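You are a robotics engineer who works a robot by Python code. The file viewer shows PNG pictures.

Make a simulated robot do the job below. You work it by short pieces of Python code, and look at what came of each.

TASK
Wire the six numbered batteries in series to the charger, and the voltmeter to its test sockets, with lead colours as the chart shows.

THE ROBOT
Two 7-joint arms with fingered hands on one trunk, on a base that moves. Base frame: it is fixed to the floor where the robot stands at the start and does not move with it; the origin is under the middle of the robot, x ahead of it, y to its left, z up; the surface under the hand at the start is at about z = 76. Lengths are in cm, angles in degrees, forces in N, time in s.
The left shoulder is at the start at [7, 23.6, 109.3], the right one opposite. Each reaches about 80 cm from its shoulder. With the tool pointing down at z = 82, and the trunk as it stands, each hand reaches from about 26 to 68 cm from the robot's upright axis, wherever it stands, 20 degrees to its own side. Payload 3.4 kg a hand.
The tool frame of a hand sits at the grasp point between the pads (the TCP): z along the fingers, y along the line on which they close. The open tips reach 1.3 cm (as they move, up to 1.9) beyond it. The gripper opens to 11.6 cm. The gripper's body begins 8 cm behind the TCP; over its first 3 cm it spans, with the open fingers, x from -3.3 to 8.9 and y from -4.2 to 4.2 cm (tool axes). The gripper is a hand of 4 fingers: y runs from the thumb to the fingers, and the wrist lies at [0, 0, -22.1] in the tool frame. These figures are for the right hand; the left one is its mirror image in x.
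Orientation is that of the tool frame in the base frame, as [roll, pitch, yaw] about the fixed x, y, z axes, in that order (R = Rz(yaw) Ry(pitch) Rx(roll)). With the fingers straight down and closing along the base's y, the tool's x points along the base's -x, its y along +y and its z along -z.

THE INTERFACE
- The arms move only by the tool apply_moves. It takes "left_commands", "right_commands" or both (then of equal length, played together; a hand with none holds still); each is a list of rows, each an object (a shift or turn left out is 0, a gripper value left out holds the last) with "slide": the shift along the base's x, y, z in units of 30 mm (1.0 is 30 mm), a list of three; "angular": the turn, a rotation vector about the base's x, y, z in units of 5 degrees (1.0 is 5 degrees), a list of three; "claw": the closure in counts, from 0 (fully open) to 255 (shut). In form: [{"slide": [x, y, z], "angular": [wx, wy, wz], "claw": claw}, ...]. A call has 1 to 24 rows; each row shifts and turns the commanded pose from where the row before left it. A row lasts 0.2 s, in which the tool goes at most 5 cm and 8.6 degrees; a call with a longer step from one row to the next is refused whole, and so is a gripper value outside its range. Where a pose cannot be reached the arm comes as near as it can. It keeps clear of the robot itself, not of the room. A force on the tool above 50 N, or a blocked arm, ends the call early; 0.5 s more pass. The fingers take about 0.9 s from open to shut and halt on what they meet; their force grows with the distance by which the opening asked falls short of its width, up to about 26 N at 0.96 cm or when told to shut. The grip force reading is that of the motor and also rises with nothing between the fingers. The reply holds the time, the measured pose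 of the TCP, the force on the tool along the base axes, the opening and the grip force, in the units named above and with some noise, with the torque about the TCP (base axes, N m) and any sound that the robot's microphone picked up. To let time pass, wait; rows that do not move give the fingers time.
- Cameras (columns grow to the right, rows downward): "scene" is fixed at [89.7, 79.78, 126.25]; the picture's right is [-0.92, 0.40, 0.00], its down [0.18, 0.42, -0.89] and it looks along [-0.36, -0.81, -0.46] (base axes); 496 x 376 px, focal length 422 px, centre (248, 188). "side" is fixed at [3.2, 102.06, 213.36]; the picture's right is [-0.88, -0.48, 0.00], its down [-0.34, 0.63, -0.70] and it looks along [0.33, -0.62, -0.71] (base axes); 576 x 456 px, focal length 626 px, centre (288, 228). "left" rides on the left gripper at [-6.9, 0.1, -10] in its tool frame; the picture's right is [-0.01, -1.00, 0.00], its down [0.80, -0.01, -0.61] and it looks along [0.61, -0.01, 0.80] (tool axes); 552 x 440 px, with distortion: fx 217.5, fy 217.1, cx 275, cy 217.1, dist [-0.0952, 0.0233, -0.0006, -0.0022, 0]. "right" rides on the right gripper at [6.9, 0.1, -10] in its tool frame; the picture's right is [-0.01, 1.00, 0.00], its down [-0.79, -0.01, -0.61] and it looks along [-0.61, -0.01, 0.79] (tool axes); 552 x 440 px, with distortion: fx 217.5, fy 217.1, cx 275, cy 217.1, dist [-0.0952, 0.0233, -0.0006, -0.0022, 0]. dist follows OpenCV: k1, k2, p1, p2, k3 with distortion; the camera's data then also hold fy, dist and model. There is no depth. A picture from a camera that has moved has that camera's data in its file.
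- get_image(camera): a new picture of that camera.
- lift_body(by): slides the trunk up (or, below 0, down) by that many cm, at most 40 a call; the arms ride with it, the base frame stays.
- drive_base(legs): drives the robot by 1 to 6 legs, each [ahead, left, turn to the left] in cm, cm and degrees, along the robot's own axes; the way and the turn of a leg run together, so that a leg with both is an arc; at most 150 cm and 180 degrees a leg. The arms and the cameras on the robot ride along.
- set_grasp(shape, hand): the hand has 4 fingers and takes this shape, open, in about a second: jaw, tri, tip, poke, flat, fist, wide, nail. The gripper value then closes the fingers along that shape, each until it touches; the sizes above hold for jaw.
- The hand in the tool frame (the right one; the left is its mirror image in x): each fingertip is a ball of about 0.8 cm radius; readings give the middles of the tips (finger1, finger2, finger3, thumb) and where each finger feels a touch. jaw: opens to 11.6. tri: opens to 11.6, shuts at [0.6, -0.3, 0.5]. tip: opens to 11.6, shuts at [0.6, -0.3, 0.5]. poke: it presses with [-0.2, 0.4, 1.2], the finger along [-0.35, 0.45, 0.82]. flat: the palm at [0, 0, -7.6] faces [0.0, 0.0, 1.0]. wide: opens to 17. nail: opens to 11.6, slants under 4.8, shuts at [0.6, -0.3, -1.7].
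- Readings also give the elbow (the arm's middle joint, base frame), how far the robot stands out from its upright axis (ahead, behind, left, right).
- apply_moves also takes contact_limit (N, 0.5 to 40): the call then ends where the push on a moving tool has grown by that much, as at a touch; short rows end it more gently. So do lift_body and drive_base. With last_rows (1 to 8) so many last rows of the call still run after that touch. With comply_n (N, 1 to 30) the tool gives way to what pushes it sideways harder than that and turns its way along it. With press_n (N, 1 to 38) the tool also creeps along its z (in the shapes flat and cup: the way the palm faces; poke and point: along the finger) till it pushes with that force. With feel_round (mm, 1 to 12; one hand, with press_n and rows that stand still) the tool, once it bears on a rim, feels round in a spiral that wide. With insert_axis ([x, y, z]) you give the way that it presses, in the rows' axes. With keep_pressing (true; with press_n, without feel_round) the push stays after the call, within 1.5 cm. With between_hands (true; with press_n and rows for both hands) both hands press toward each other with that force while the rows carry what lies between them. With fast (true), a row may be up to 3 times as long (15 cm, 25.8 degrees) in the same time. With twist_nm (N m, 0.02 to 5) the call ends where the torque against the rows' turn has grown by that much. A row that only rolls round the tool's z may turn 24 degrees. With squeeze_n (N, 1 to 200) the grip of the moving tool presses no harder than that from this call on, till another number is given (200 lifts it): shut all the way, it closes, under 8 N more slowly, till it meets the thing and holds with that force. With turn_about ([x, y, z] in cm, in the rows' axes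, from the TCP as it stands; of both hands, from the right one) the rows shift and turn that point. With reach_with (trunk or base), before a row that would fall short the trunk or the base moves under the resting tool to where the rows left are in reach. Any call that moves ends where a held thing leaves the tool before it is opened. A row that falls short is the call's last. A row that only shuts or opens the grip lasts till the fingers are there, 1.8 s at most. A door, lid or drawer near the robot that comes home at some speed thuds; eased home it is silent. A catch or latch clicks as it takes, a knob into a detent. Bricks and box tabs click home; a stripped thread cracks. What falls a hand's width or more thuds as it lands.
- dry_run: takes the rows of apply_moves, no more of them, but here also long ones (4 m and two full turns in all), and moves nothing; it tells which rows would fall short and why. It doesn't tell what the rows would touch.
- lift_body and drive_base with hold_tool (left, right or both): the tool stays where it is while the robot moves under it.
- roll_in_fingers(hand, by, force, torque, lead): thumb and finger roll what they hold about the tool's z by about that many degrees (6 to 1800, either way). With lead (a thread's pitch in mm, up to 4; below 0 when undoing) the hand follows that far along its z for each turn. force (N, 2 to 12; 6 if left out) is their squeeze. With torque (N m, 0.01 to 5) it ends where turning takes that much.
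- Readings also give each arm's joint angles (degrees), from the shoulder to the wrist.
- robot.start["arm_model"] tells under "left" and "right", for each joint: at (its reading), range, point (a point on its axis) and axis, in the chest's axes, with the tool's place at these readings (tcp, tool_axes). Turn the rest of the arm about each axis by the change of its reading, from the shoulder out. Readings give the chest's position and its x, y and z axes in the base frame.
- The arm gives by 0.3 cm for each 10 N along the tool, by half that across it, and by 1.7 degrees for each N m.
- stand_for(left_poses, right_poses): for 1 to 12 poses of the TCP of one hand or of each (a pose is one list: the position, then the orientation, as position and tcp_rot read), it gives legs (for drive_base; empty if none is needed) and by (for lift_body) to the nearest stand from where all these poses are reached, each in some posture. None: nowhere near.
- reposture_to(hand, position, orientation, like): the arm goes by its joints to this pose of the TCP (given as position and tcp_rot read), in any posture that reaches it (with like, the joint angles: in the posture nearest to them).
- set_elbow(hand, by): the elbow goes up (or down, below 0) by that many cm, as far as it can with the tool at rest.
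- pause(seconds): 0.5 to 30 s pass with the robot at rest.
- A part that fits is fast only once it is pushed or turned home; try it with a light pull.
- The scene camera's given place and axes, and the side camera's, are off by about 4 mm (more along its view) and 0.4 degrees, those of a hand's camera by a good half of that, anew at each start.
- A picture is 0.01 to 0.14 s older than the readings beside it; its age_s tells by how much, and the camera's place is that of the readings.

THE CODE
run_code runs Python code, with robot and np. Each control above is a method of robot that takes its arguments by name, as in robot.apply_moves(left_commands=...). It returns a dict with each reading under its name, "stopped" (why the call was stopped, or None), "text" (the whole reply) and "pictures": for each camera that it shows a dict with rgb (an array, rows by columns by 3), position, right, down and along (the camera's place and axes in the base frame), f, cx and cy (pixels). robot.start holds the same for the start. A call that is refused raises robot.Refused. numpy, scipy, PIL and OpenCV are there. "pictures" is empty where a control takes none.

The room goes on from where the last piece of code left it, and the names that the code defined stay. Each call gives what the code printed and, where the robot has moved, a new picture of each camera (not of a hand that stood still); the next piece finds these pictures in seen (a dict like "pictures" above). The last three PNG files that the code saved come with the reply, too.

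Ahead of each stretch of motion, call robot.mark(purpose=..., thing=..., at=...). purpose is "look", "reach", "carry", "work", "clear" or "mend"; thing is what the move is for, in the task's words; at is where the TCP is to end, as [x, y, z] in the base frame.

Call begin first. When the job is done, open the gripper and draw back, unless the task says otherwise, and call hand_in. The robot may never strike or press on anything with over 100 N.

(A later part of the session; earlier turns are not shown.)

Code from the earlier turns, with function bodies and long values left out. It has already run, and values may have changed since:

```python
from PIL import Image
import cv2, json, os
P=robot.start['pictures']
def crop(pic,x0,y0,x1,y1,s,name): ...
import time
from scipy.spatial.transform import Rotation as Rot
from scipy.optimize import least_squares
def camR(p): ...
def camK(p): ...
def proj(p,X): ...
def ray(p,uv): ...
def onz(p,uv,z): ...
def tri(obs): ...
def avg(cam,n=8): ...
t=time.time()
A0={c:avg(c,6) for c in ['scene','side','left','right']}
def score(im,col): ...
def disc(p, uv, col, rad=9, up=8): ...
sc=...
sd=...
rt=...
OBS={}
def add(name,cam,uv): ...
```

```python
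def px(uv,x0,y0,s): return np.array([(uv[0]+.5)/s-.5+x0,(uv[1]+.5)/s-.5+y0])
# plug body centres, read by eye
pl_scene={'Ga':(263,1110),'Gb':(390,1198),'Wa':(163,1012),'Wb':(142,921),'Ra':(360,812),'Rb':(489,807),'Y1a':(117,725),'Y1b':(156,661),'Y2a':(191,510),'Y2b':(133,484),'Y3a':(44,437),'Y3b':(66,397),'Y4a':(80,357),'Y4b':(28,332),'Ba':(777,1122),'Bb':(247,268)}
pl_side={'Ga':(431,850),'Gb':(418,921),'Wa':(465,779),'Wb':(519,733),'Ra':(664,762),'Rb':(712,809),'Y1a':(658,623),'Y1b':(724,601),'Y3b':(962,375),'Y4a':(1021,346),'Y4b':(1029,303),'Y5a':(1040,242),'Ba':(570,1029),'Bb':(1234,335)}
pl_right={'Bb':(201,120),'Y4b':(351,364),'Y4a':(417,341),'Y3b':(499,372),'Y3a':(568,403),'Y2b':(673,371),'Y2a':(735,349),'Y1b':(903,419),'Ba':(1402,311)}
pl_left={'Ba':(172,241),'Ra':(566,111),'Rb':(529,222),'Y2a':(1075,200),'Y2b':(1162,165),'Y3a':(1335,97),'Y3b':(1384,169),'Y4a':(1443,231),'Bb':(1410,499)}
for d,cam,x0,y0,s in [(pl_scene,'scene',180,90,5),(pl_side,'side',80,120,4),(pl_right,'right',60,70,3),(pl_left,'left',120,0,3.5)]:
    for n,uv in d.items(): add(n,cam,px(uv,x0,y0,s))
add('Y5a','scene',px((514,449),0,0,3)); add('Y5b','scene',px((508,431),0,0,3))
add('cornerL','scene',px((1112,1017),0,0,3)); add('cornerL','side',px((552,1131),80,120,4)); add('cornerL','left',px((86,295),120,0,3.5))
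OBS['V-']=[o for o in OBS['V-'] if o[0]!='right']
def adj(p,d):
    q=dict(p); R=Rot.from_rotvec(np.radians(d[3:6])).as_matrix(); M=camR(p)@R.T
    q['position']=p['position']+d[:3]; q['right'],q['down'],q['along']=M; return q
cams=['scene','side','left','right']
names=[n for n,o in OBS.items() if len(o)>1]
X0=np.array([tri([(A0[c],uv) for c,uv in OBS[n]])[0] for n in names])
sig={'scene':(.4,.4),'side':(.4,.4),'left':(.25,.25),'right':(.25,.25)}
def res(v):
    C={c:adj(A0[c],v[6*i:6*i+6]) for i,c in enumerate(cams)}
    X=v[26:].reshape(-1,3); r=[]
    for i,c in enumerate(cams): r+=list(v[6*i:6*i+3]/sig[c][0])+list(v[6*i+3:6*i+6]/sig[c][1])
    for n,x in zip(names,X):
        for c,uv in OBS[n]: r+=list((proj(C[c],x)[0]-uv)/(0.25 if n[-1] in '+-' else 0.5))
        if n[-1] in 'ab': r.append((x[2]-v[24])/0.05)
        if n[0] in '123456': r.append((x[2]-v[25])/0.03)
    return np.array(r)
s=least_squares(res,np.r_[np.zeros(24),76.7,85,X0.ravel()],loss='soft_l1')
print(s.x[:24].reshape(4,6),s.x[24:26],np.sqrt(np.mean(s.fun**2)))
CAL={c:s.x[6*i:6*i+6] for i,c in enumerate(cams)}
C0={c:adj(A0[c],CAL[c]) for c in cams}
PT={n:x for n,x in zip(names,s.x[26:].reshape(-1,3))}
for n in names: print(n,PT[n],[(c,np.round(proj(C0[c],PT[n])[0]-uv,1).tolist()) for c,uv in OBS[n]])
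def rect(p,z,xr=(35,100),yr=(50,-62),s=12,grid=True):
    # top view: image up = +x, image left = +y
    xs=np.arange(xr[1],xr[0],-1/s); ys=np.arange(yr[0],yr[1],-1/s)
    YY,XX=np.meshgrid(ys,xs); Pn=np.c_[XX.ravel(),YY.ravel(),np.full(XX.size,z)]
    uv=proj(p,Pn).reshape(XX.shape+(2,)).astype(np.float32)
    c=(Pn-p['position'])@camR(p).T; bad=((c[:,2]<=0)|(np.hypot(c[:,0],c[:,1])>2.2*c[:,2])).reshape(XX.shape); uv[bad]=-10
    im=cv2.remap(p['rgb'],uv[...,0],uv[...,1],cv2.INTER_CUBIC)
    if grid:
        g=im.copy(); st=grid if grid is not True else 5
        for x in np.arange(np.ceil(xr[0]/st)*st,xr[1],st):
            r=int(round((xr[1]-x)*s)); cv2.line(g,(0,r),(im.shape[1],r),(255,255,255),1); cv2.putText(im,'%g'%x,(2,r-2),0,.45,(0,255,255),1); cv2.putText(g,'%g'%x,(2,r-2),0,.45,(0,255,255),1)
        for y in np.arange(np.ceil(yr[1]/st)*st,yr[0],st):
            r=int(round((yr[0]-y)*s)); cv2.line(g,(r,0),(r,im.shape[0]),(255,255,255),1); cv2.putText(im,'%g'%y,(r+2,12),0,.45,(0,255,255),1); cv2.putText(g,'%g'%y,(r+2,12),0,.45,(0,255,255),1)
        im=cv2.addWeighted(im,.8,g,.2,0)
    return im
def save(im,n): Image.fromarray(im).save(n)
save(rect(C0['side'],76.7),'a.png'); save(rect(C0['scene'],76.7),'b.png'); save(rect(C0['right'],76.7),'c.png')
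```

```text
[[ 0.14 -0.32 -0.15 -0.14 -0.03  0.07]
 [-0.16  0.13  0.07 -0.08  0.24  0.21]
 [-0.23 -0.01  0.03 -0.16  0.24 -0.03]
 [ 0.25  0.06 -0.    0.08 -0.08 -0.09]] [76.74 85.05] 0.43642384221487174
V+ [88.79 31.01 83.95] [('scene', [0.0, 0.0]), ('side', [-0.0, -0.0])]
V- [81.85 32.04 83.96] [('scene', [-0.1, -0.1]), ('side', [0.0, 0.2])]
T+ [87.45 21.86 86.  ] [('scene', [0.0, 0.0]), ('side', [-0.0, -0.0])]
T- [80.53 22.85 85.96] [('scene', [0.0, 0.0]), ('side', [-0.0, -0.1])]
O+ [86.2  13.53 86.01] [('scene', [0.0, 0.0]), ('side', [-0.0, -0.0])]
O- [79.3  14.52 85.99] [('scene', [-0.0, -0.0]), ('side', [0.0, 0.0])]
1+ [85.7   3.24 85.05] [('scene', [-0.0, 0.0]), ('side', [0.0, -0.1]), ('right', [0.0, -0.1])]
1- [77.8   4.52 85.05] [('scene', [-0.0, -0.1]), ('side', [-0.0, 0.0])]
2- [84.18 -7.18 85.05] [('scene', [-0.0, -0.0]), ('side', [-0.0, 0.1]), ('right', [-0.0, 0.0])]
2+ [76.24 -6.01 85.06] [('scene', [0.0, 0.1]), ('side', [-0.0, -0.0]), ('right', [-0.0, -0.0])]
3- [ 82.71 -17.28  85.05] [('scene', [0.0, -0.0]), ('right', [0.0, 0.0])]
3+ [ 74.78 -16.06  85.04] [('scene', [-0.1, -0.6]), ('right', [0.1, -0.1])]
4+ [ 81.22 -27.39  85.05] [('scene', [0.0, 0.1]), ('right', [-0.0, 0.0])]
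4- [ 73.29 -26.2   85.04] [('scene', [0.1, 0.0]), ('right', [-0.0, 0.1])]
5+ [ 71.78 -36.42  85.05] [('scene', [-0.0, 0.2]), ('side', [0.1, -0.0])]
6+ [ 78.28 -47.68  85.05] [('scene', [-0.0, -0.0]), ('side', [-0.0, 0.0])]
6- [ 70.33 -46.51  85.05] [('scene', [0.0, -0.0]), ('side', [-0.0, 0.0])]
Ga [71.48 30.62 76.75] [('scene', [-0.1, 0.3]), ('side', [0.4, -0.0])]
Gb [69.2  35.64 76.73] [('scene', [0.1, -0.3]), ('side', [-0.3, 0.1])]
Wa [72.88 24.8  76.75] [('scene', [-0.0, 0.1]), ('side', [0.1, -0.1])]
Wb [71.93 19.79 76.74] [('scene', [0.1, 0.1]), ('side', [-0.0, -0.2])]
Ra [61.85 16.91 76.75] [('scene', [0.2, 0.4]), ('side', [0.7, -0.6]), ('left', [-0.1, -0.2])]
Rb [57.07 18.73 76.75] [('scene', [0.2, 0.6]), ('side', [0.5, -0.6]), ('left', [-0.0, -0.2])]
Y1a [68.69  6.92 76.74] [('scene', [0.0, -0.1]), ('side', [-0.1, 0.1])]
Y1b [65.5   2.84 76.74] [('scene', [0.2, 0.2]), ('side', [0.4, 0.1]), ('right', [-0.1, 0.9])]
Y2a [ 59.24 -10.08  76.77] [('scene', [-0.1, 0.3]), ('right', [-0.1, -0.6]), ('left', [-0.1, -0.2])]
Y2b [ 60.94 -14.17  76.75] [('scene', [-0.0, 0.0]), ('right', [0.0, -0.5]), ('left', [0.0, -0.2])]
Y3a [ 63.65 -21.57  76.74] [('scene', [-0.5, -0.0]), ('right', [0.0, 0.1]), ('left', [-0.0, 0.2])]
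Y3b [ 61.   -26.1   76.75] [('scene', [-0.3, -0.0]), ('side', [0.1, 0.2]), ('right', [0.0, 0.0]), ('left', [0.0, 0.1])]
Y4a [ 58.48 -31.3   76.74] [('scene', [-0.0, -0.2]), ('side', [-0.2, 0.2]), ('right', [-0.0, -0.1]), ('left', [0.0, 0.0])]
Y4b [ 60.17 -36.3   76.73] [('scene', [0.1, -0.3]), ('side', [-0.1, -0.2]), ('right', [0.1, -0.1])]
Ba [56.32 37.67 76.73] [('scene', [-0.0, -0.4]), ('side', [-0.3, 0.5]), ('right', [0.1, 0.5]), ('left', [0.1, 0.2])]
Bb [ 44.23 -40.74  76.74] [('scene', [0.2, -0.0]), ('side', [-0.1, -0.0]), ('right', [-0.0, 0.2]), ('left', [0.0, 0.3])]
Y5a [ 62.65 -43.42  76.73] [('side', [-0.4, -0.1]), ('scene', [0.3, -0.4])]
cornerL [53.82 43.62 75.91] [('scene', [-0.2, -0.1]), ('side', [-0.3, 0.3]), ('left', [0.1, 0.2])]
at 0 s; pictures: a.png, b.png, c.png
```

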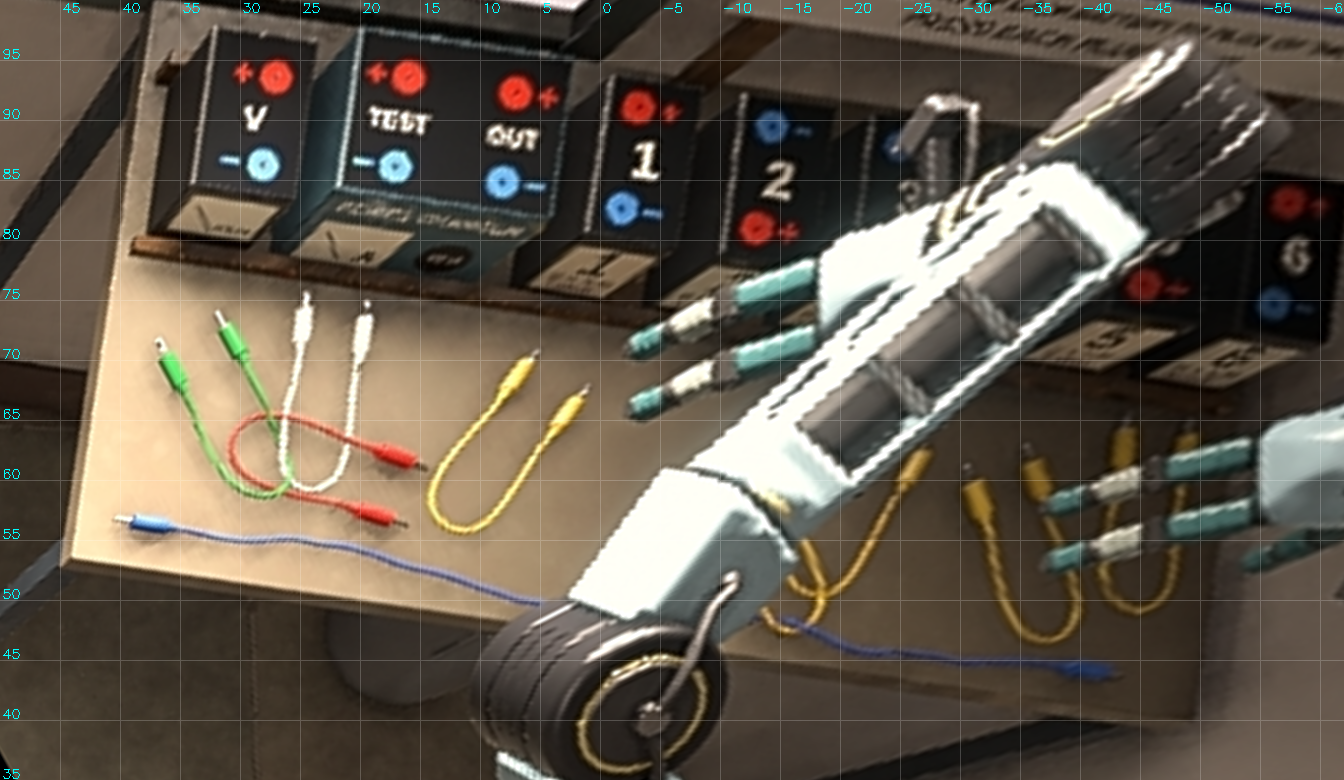

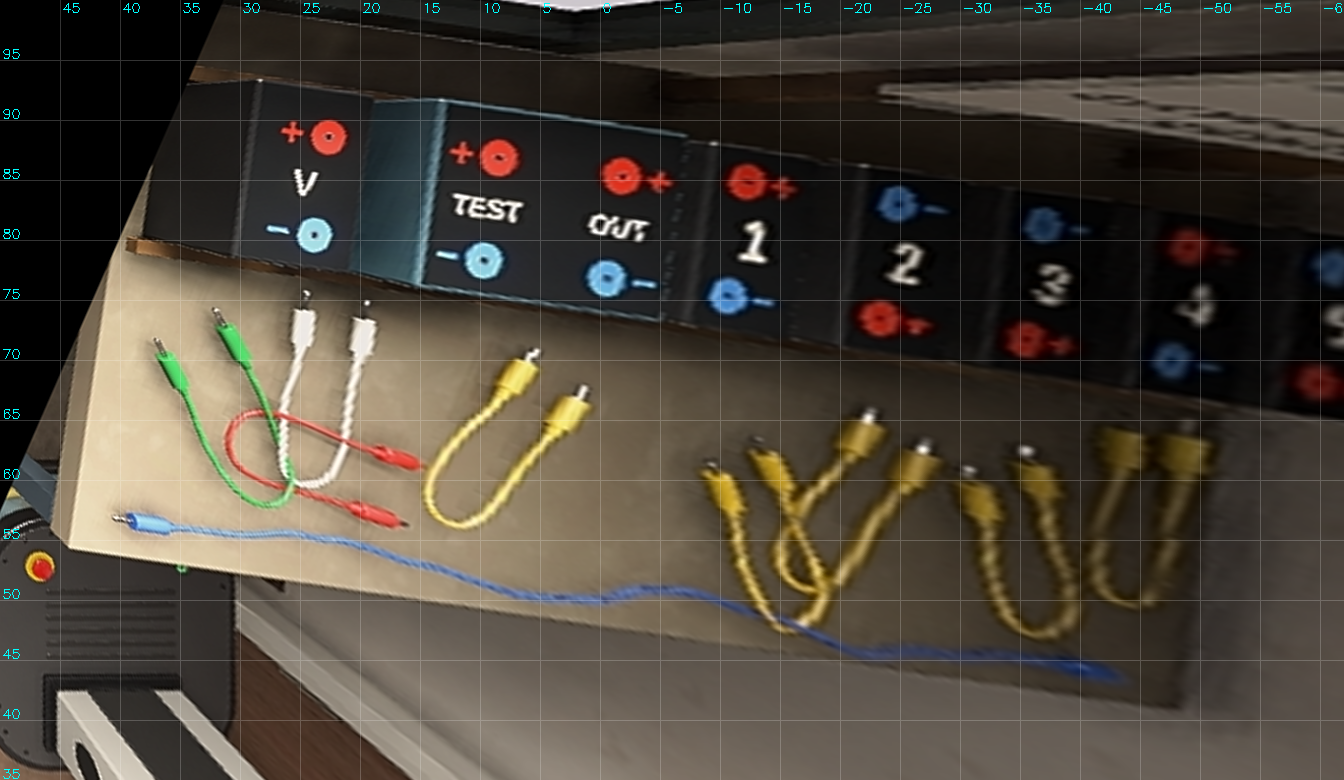

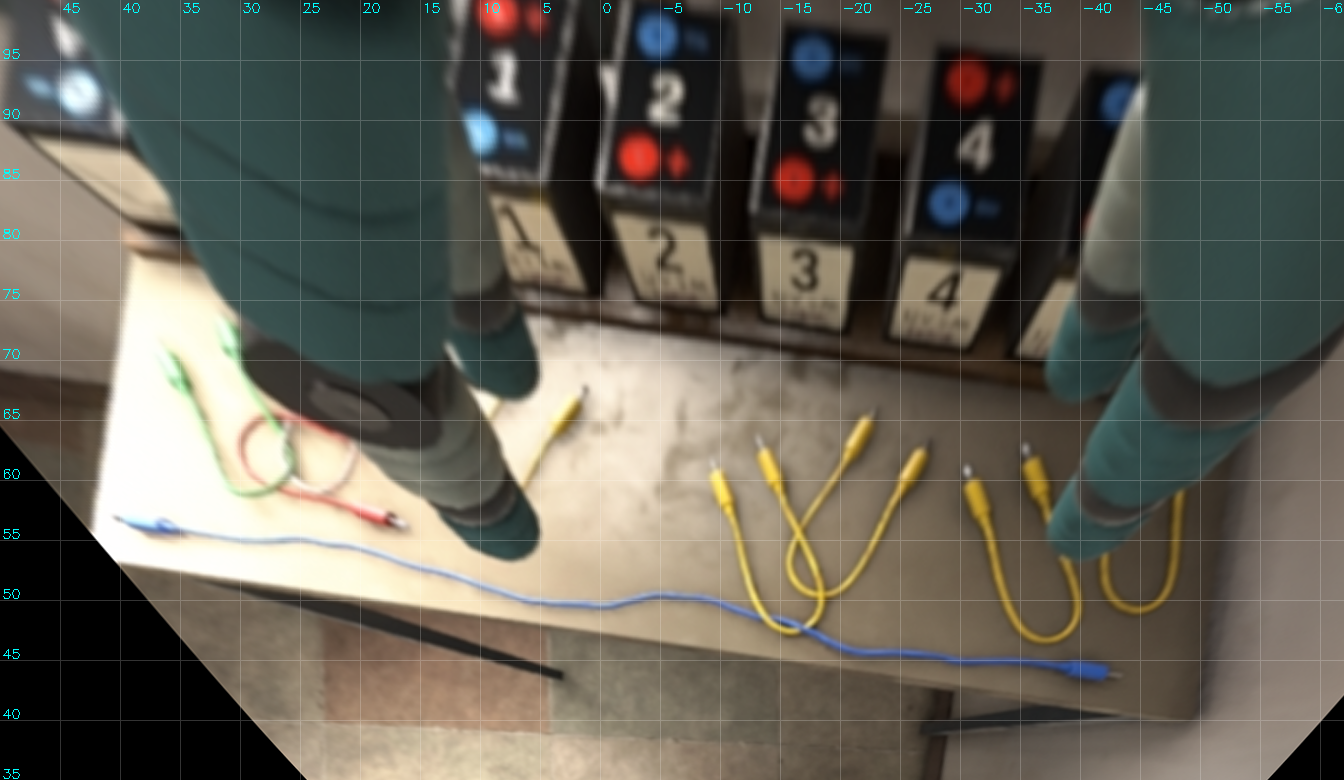

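```python
crop(A0['side'],0,0,576,456,2.5,'a.png')
crop(A0['scene'],0,0,496,376,3,'b.png')
im1=cv2.resize(A0['left']['rgb'][0:75,170:300],None,fx=8,fy=8,interpolation=cv2.INTER_CUBIC)
im2=cv2.resize(A0['scene']['rgb'][255:330,210:340],None,fx=8,fy=8,interpolation=cv2.INTER_CUBIC)
im3=cv2.resize(A0['right']['rgb'][110:185,210:340],None,fx=8,fy=8,interpolation=cv2.INTER_CUBIC)
save(np.vstack([im1,im2,im3]),'c.png')
print('chart TL',tri([(C0['side'],px((60,625),170,30,7)),(C0['scene'],px((120,103),0,0,3))]))
print('chart TR',tri([(C0['side'],px((866,88),170,30,7)),(C0['scene'],px((216,35),0,0,3))]))
print('chart BL',tri([(C0['side'],px((148,1218),170,30,7)),(C0['scene'],px((226,583),0,0,3))]))
print('table RF',tri([(C0['side'],px((1326,290),80,120,4)),(C0['scene'],px((694,406),0,0,3)),(C0['right'],px((22,45),60,70,3))]))
```

```text
chart TL (array([ 92.  ,  -1.98, 117.03]), [array([0., 0.]), array([-0.1, -0.1])])
chart TR (array([ 84.47, -51.15, 116.93]), [array([0.3, 0.4]), array([-0.5, -0.4])])
chart BL (array([91.79, -1.78, 87.11]), [array([-0., -0.]), array([0., 0.])])
table RF (array([ 39.98, -50.05,  75.86]), [array([-0.4,  0.3]), array([-0.1, -0.1]), array([-1.3, -0.7])])
at 0 s; pictures: a.png, b.png, c.png
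```

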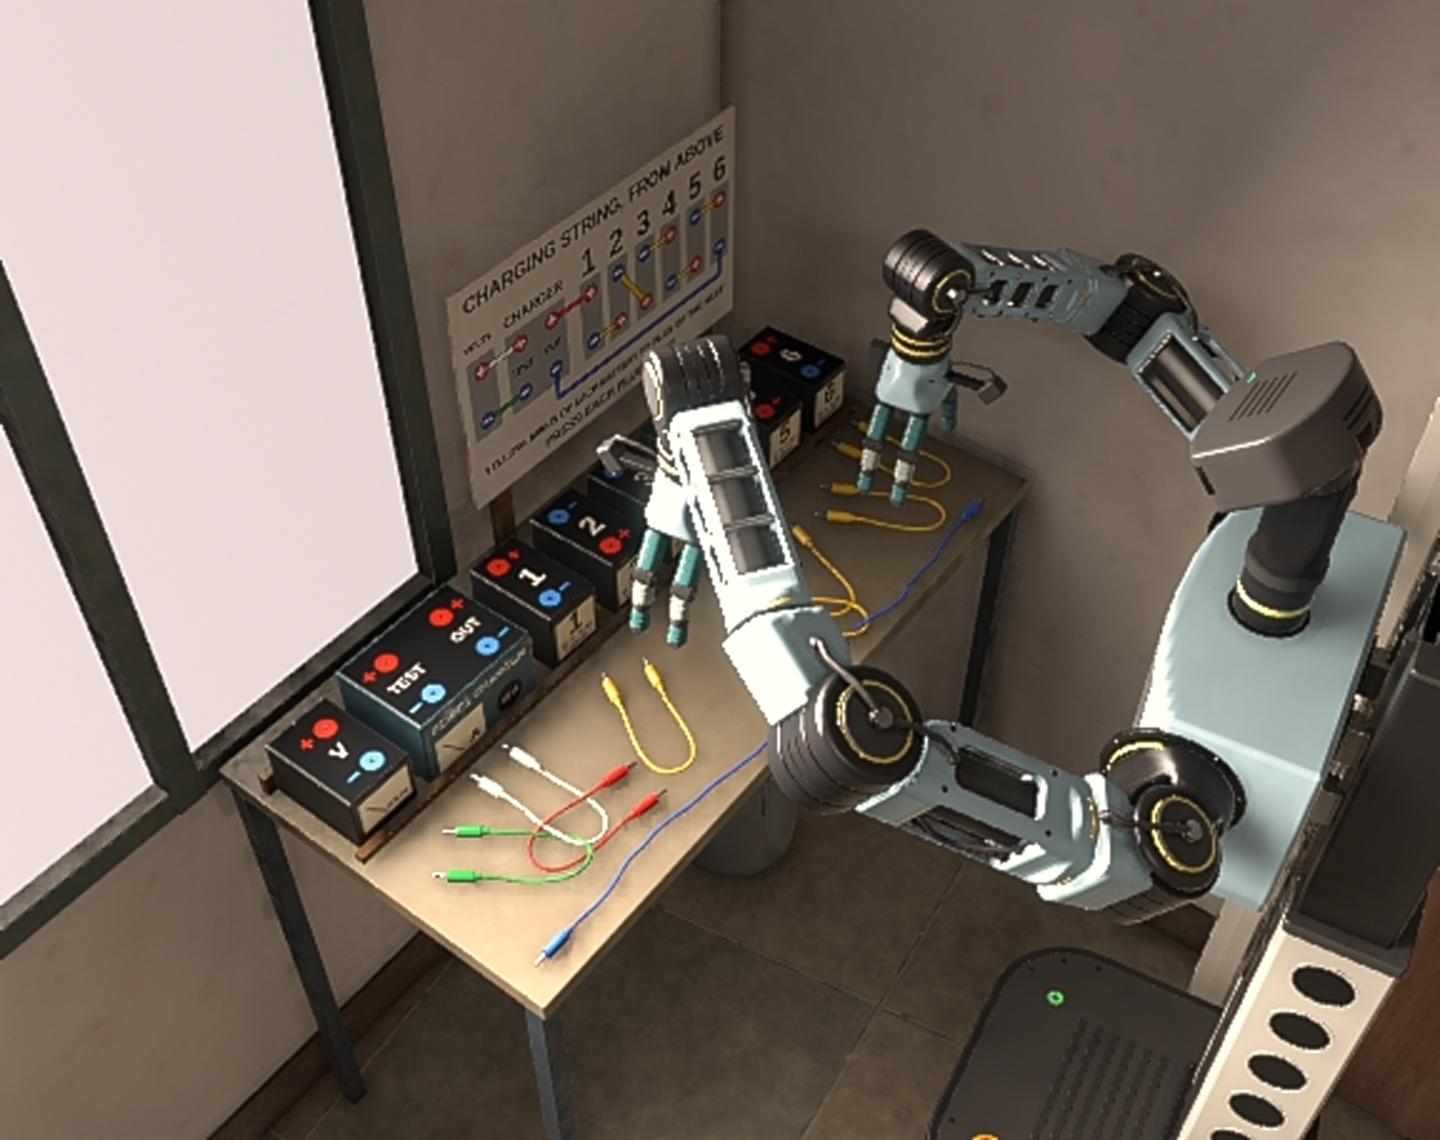

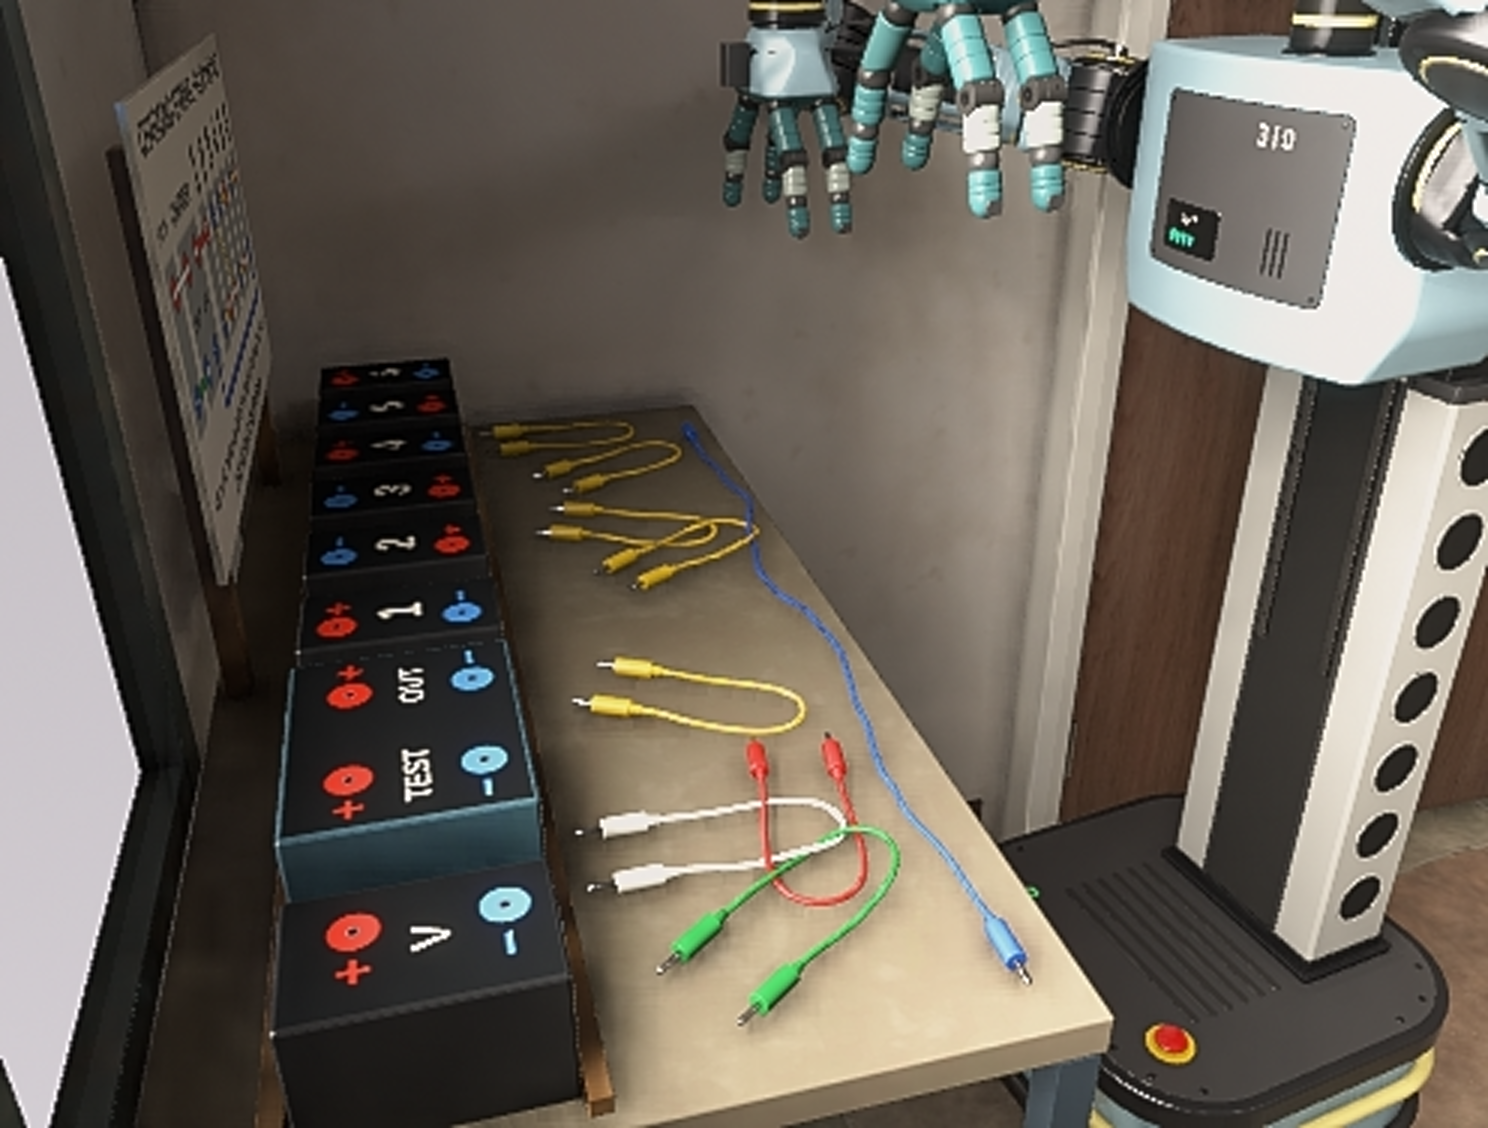

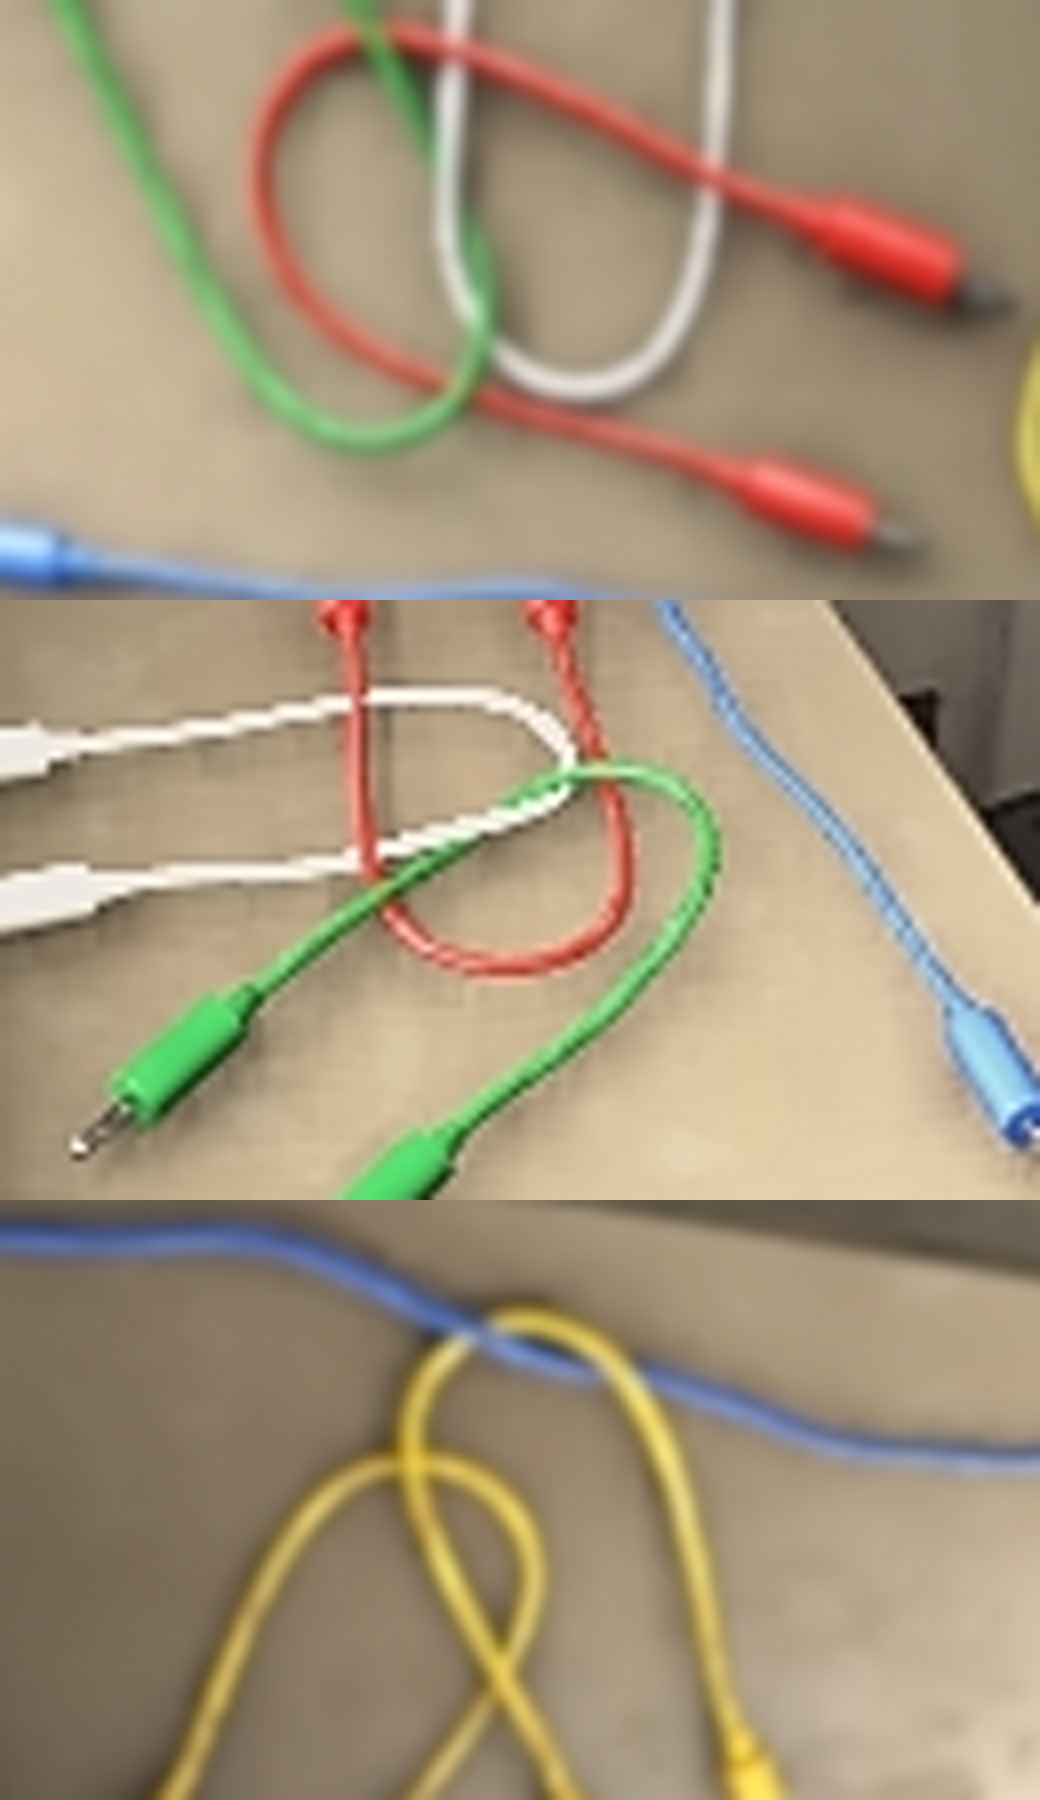

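```python
TH=np.arctan2(PT['6+'][1]-PT['1+'][1],PT['6+'][0]-PT['1+'][0])+np.pi/2
print(np.degrees(TH))
E1=np.array([np.cos(TH),np.sin(TH),0]);E2=np.array([-np.sin(TH),np.cos(TH),0]);EZ=np.array([0,0,1.])
TM=np.array([E1,E2,EZ])
def T(x): return np.array(x)@TM.T
def B(x): return np.array(x)@TM
for n in PT: print(n,T(PT[n]))
print('chart',T([92,-1.98,117]),T([84.47,-51.15,116.9]),'tableRF',T([39.98,-50.05,75.9]))
print('skirt right cam',T(onz(C0['right'],[(198,10),(201,60)],0)))
print('skirt left cam',T(onz(C0['left'],[(402,133),(383,173)],0)))
print('skirt side',T(onz(C0['side'],[px((1200,950),0,0,2.5),px((1165,930),0,0,2.5)],0)))
print('back skirt side',T(onz(C0['side'],[px((280,1135),0,0,2.5),px((410,985),0,0,2.5)],0)))
print('bin',T(onz(C0['side'],[px((745,875),0,0,2.5),px((795,835),0,0,2.5),px((700,860),0,0,2.5)],0)))
# wall corner: vertical line seen in side and scene
d1=ray(C0['side'],px((724,20),0,0,2.5))[0]; d2=ray(C0['scene'],px((140,20),0,0,3))[0]
t=np.linalg.solve(np.c_[d1[:2],-d2[:2]],(C0['scene']['position']-C0['side']['position'])[:2]); print('corner',T(C0['side']['position']+t[0]*d1))
print('base',onz(C0['left'],[(268,157),(350,160),(308,139)],22))
save(rect(C0['scene'],76.74,(64,78),(42,16),50,1),'a.png')
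save(rect(C0['right'],76.74,(54,68),(-7,-39),45,1),'b.png')
save(rect(C0['left'],76.74,(52,68),(24,-2),50,1),'c.png')
```

```text
-8.291397362478577
V+ [83.39 43.49 83.95]
V- [76.38 43.51 83.96]
T+ [83.38 34.24 86.  ]
T- [76.39 34.23 85.96]
O+ [83.35 25.82 86.01]
O- [76.38 25.8  85.99]
1+ [84.33 15.56 85.05]
1- [76.33 15.69 85.05]
2- [84.33  5.04 85.05]
2+ [76.31  5.05 85.06]
3- [84.34 -5.17 85.05]
3+ [76.31 -5.11 85.04]
4+ [ 84.32 -15.39  85.05]
4- [ 76.3  -15.36  85.04]
5+ [ 76.29 -25.68  85.05]
6+ [ 84.33 -35.89  85.05]
6- [ 76.3  -35.88  85.05]
Ga [66.32 40.61 76.75]
Gb [63.34 45.25 76.73]
Wa [68.54 35.05 76.75]
Wb [68.32 29.95 76.74]
Ra [58.77 25.65 76.75]
Rb [53.77 26.76 76.75]
Y1a [66.98 16.75 76.74]
Y1b [64.41 12.25 76.74]
Y2a [60.07 -1.43 76.77]
Y2b [62.35 -5.24 76.75]
Y3a [ 66.1  -12.16  76.74]
Y3b [ 64.13 -17.03  76.75]
Y4a [ 62.38 -22.53  76.74]
Y4b [ 64.77 -27.24  76.73]
Ba [50.3  45.39 76.73]
Bb [ 49.64 -33.93  76.74]
Y5a [ 68.26 -33.93  76.73]
cornerL [46.97 50.93 75.91]
chart [ 91.32  11.31 117.  ] [ 90.96 -38.43 116.9 ] tableRF [ 46.78 -43.76  75.9 ]
skirt right cam [[ 26.62 -42.9    0.  ]
 [ 44.08 -42.41   0.  ]]
skirt left cam [[ 32.04 -51.7    0.  ]
 [  6.15 -51.51  -0.  ]]
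skirt side [[  5.05 -45.43  -0.  ]
 [ 10.93 -45.41   0.  ]]
back skirt side [[95.88 60.26  0.  ]
 [98.02 32.41  0.  ]]
bin [[ 69.18 -13.99   0.  ]
 [ 67.21 -25.14   0.  ]
 [ 76.67 -11.9    0.  ]]
corner [ 97.93 -45.52 123.22]
base [[ 16.67  20.86  22.  ]
 [ 15.85 -20.11  22.  ]
 [ 25.84   2.04  22.  ]]
at 0 s; pictures: a.png, b.png, c.png
```

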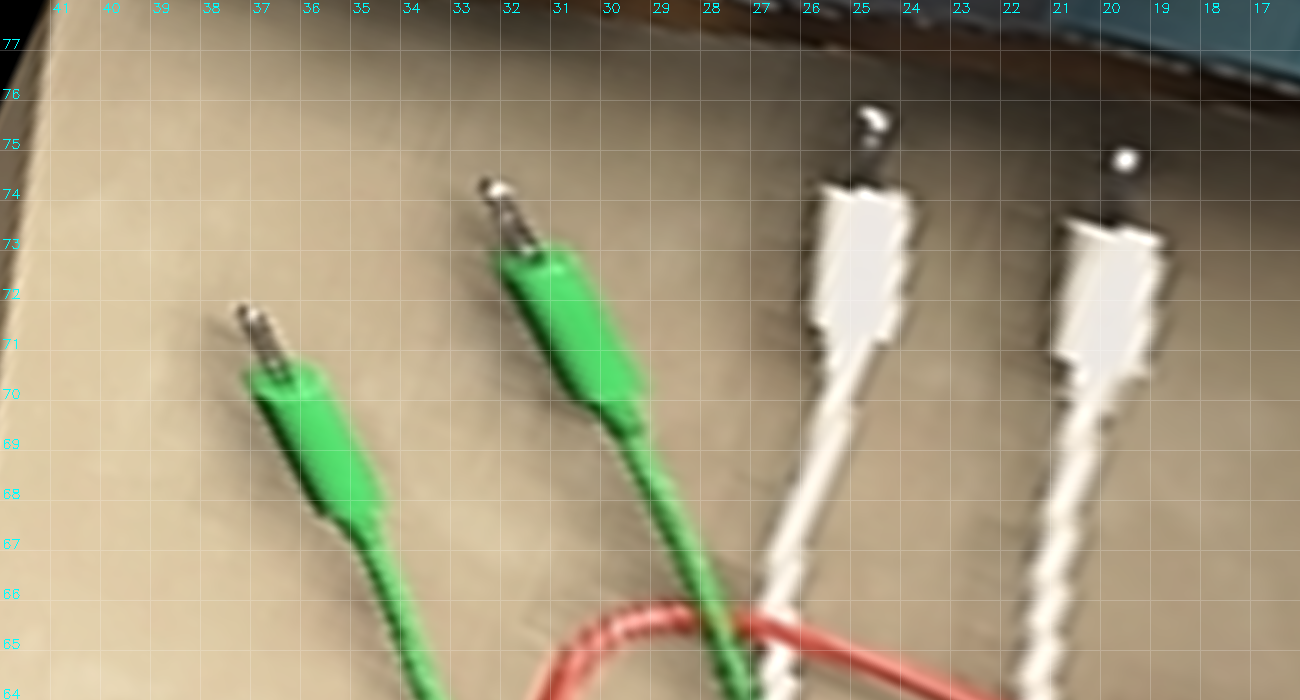

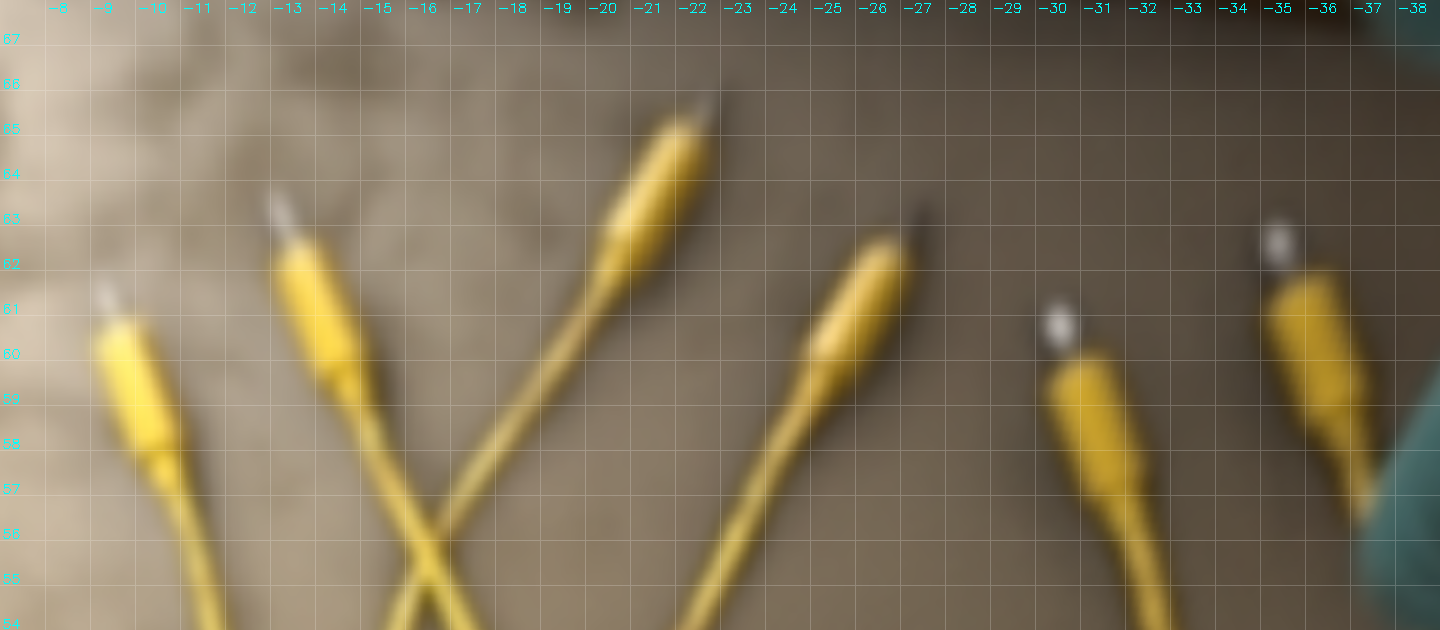

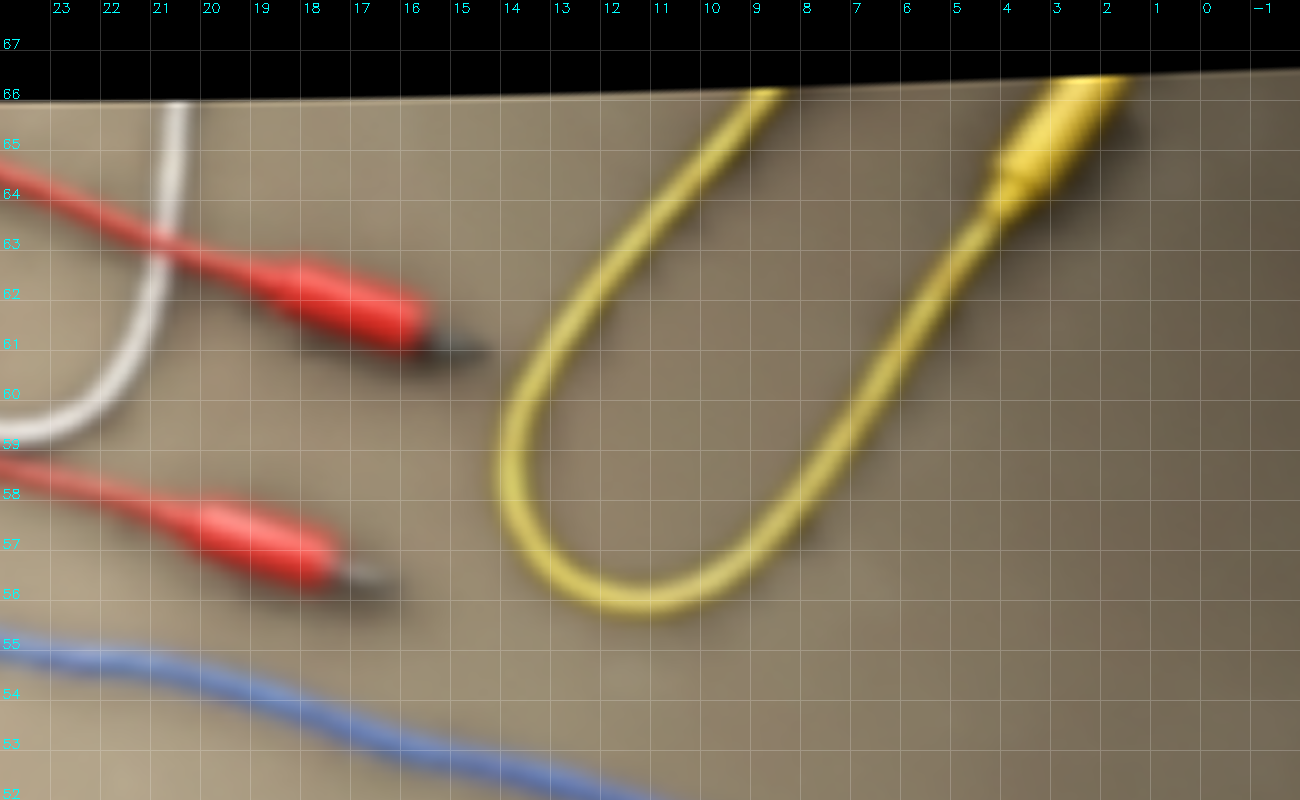

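```python
robot.mark(purpose='reach',thing='white lead',at=[50.9,18.0,113.9])
r=robot.set_grasp(shape='tip',hand='left')
print(r['text'])
p=avg('scene',3); crop(p,230,0,380,100,8,'a.png')
p=avg('side',3); crop(p,220,150,320,280,8,'b.png')
```

```text
time: 0.9
left_position: [50.84, 18.05, 113.92]
left_tcp_rot: [180.0, -0.1, -180.0]
left_ft_force: [-0.8, 0.3, 0.1]
left_wrist_torque: [0.04, -0.01, 0.01]
left_width: 11.59
left_gripper_force: 0.1
left_shape: tip
left_fingertips: [[-1.89, 6.59, 0.5], [1.83, 6.63, 0.47], [1.92, -6.62, 0.55], [-1.94, -6.58, 0.41]]
left_joint angles: [120.5, 28.9, -88.1, 66.6, -70.7, 115.3, -47.5]
left_elbow: [28.92, 34.49, 122.34]
right_position: [44.51, -16.13, 105.26]
right_tcp_rot: [-179.9, 0.0, -179.9]
right_ft_force: [0.6, 0.3, 0.0]
right_wrist_torque: [-0.02, 0.04, -0.01]
right_width: 11.6
right_gripper_force: 0.1
right_shape: jaw
right_fingertips: [[1.86, 6.58, 0.49], [-1.98, 6.56, 0.42], [-1.91, -6.63, 0.47], [1.85, -6.55, 0.51]]
right_joint angles: [99.3, 39.7, -69.0, 98.3, -78.1, 115.2, 152.6]
right_elbow: [29.09, -38.93, 114.05]
trunk travel left (down, up): [-60.0, 34.0]
robot x, y, heading: [0.13, 0.04, -0.3]
stands out: [60.4, 26.3, 40.9, 46.3]
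chest position: [0.21, -0.01, 109.31]
chest axes: [[1.0, 0.0, -0.003], [0.0, 1.0, 0.0001], [0.003, -0.0001, 1.0]]
at 1 s; pictures: scene, side, a.png, b.png
```

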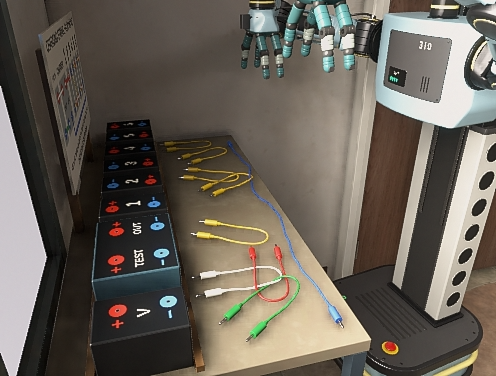

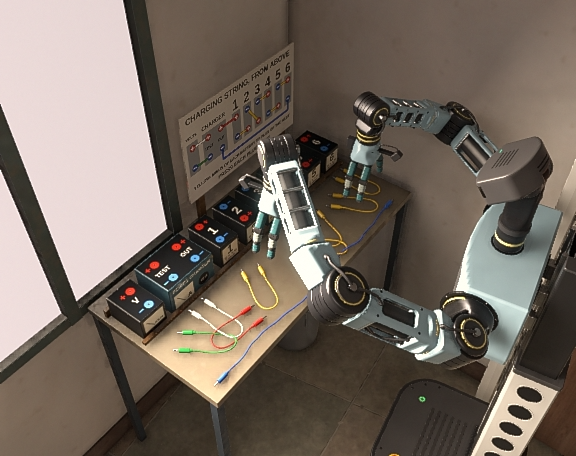

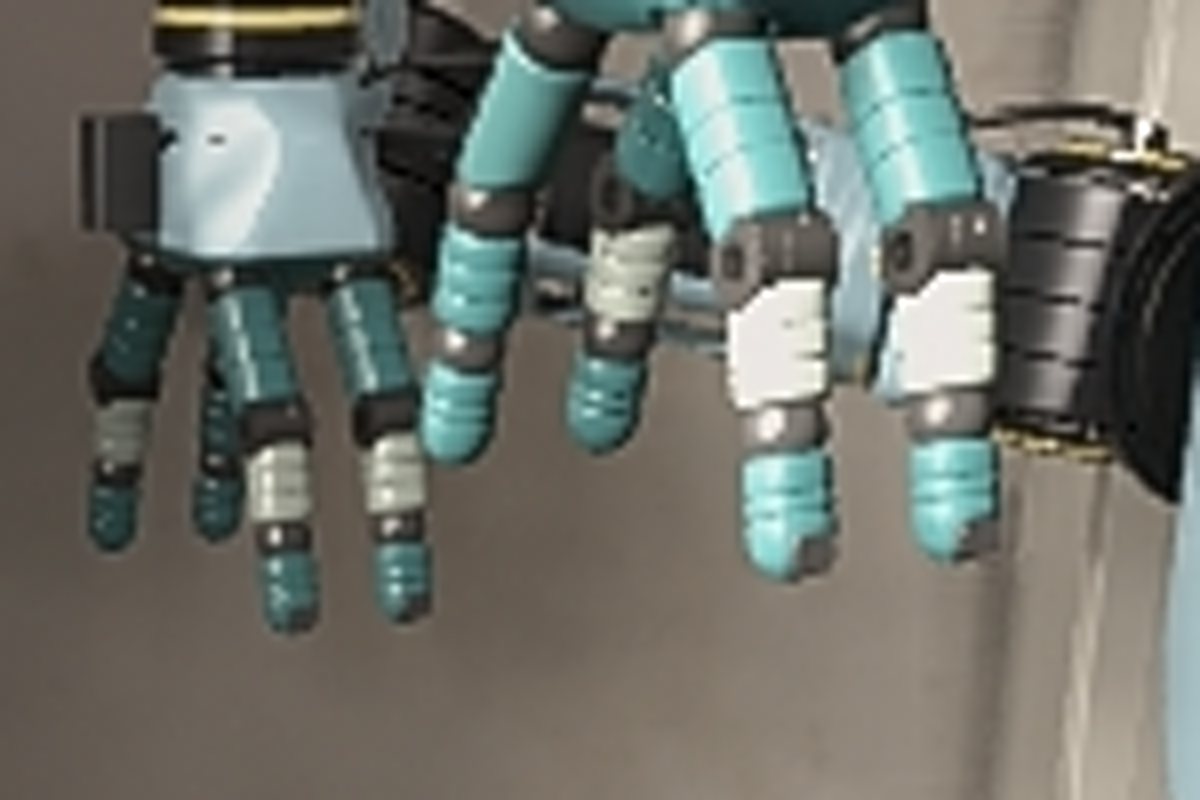

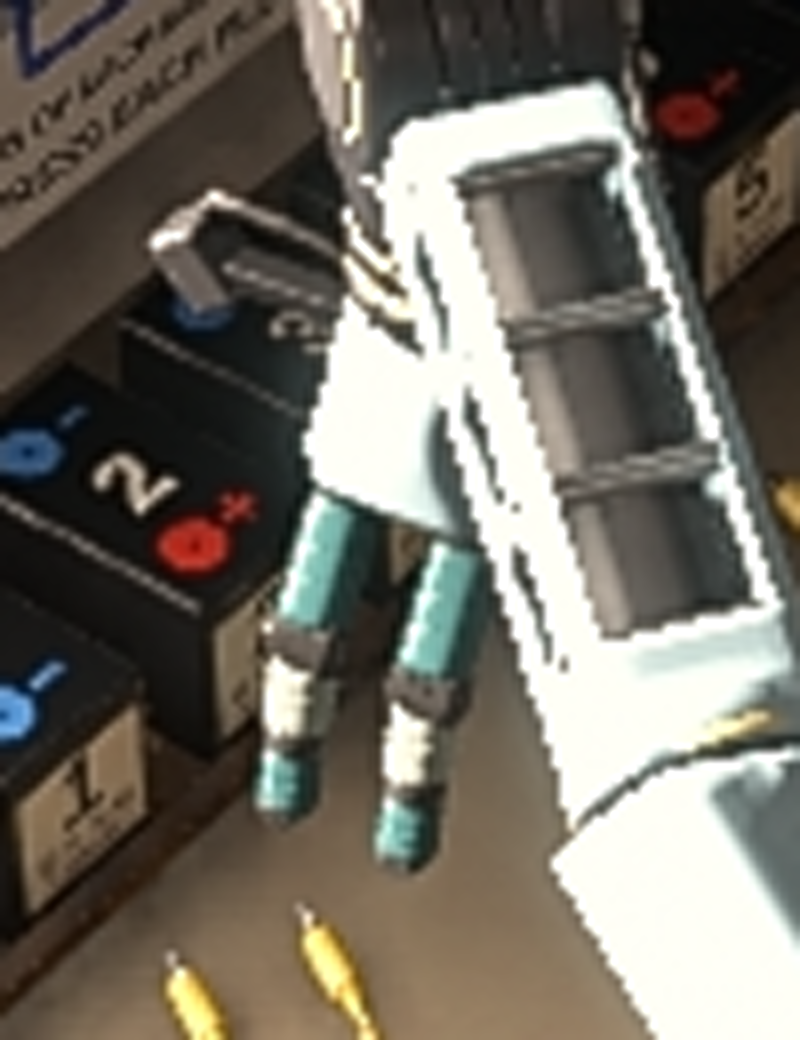

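```python
r=robot.apply_moves(left_commands=[{'claw':185}])
print(r['text'])
p=avg('scene',3); crop(p,230,0,380,100,8,'a.png')
p=avg('side',3); crop(p,220,150,320,280,8,'b.png')
p=avg('left',3); crop(p,100,60,450,380,3,'c.png')
```

```text
time: 3.6
left_position: [50.83, 18.07, 113.86]
left_tcp_rot: [180.0, -0.1, -180.0]
left_ft_force: [-0.4, -0.3, 0.1]
left_mean force: [0.12, -0.11, -0.01]
left_wrist_torque: [0.01, 0.01, 0.0]
left_width: 3.1
left_gripper_force: 0.0
left_shape: tip
left_fingertips: [[-1.98, 2.42, 0.59], [1.87, 2.31, 0.51], [1.93, -2.39, 0.48], [-1.92, -2.32, 0.53]]
left_joint angles: [120.6, 28.9, -88.1, 66.8, -70.6, 115.3, -47.3]
left_elbow: [29.03, 34.38, 122.52]
right_position: [44.52, -16.13, 105.26]
right_tcp_rot: [-179.9, 0.0, -179.9]
right_ft_force: [-0.2, 0.2, -1.4]
right_mean force: [0.03, 0.0, -0.07]
right_wrist_torque: [0.01, -0.02, -0.04]
right_width: 11.6
right_gripper_force: 0.0
right_shape: jaw
right_fingertips: [[1.86, 6.58, 0.49], [-1.98, 6.56, 0.42], [-1.91, -6.63, 0.47], [1.85, -6.55, 0.51]]
right_joint angles: [99.3, 39.7, -69.0, 98.3, -78.1, 115.2, 152.6]
right_elbow: [29.09, -38.93, 114.05]
left joints allow a turn about the tool's z of: [120.0, -240.0]
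trunk travel left (down, up): [-60.0, 34.0]
robot x, y, heading: [0.13, 0.04, -0.3]
stands out: [60.4, 26.3, 40.9, 46.3]
chest position: [0.22, -0.01, 109.31]
chest axes: [[1.0, 0.0, -0.0031], [0.0, 1.0, 0.0001], [0.0031, -0.0001, 1.0]]
at 4 s; pictures: scene, left, side, a.png, b.png, c.png
```

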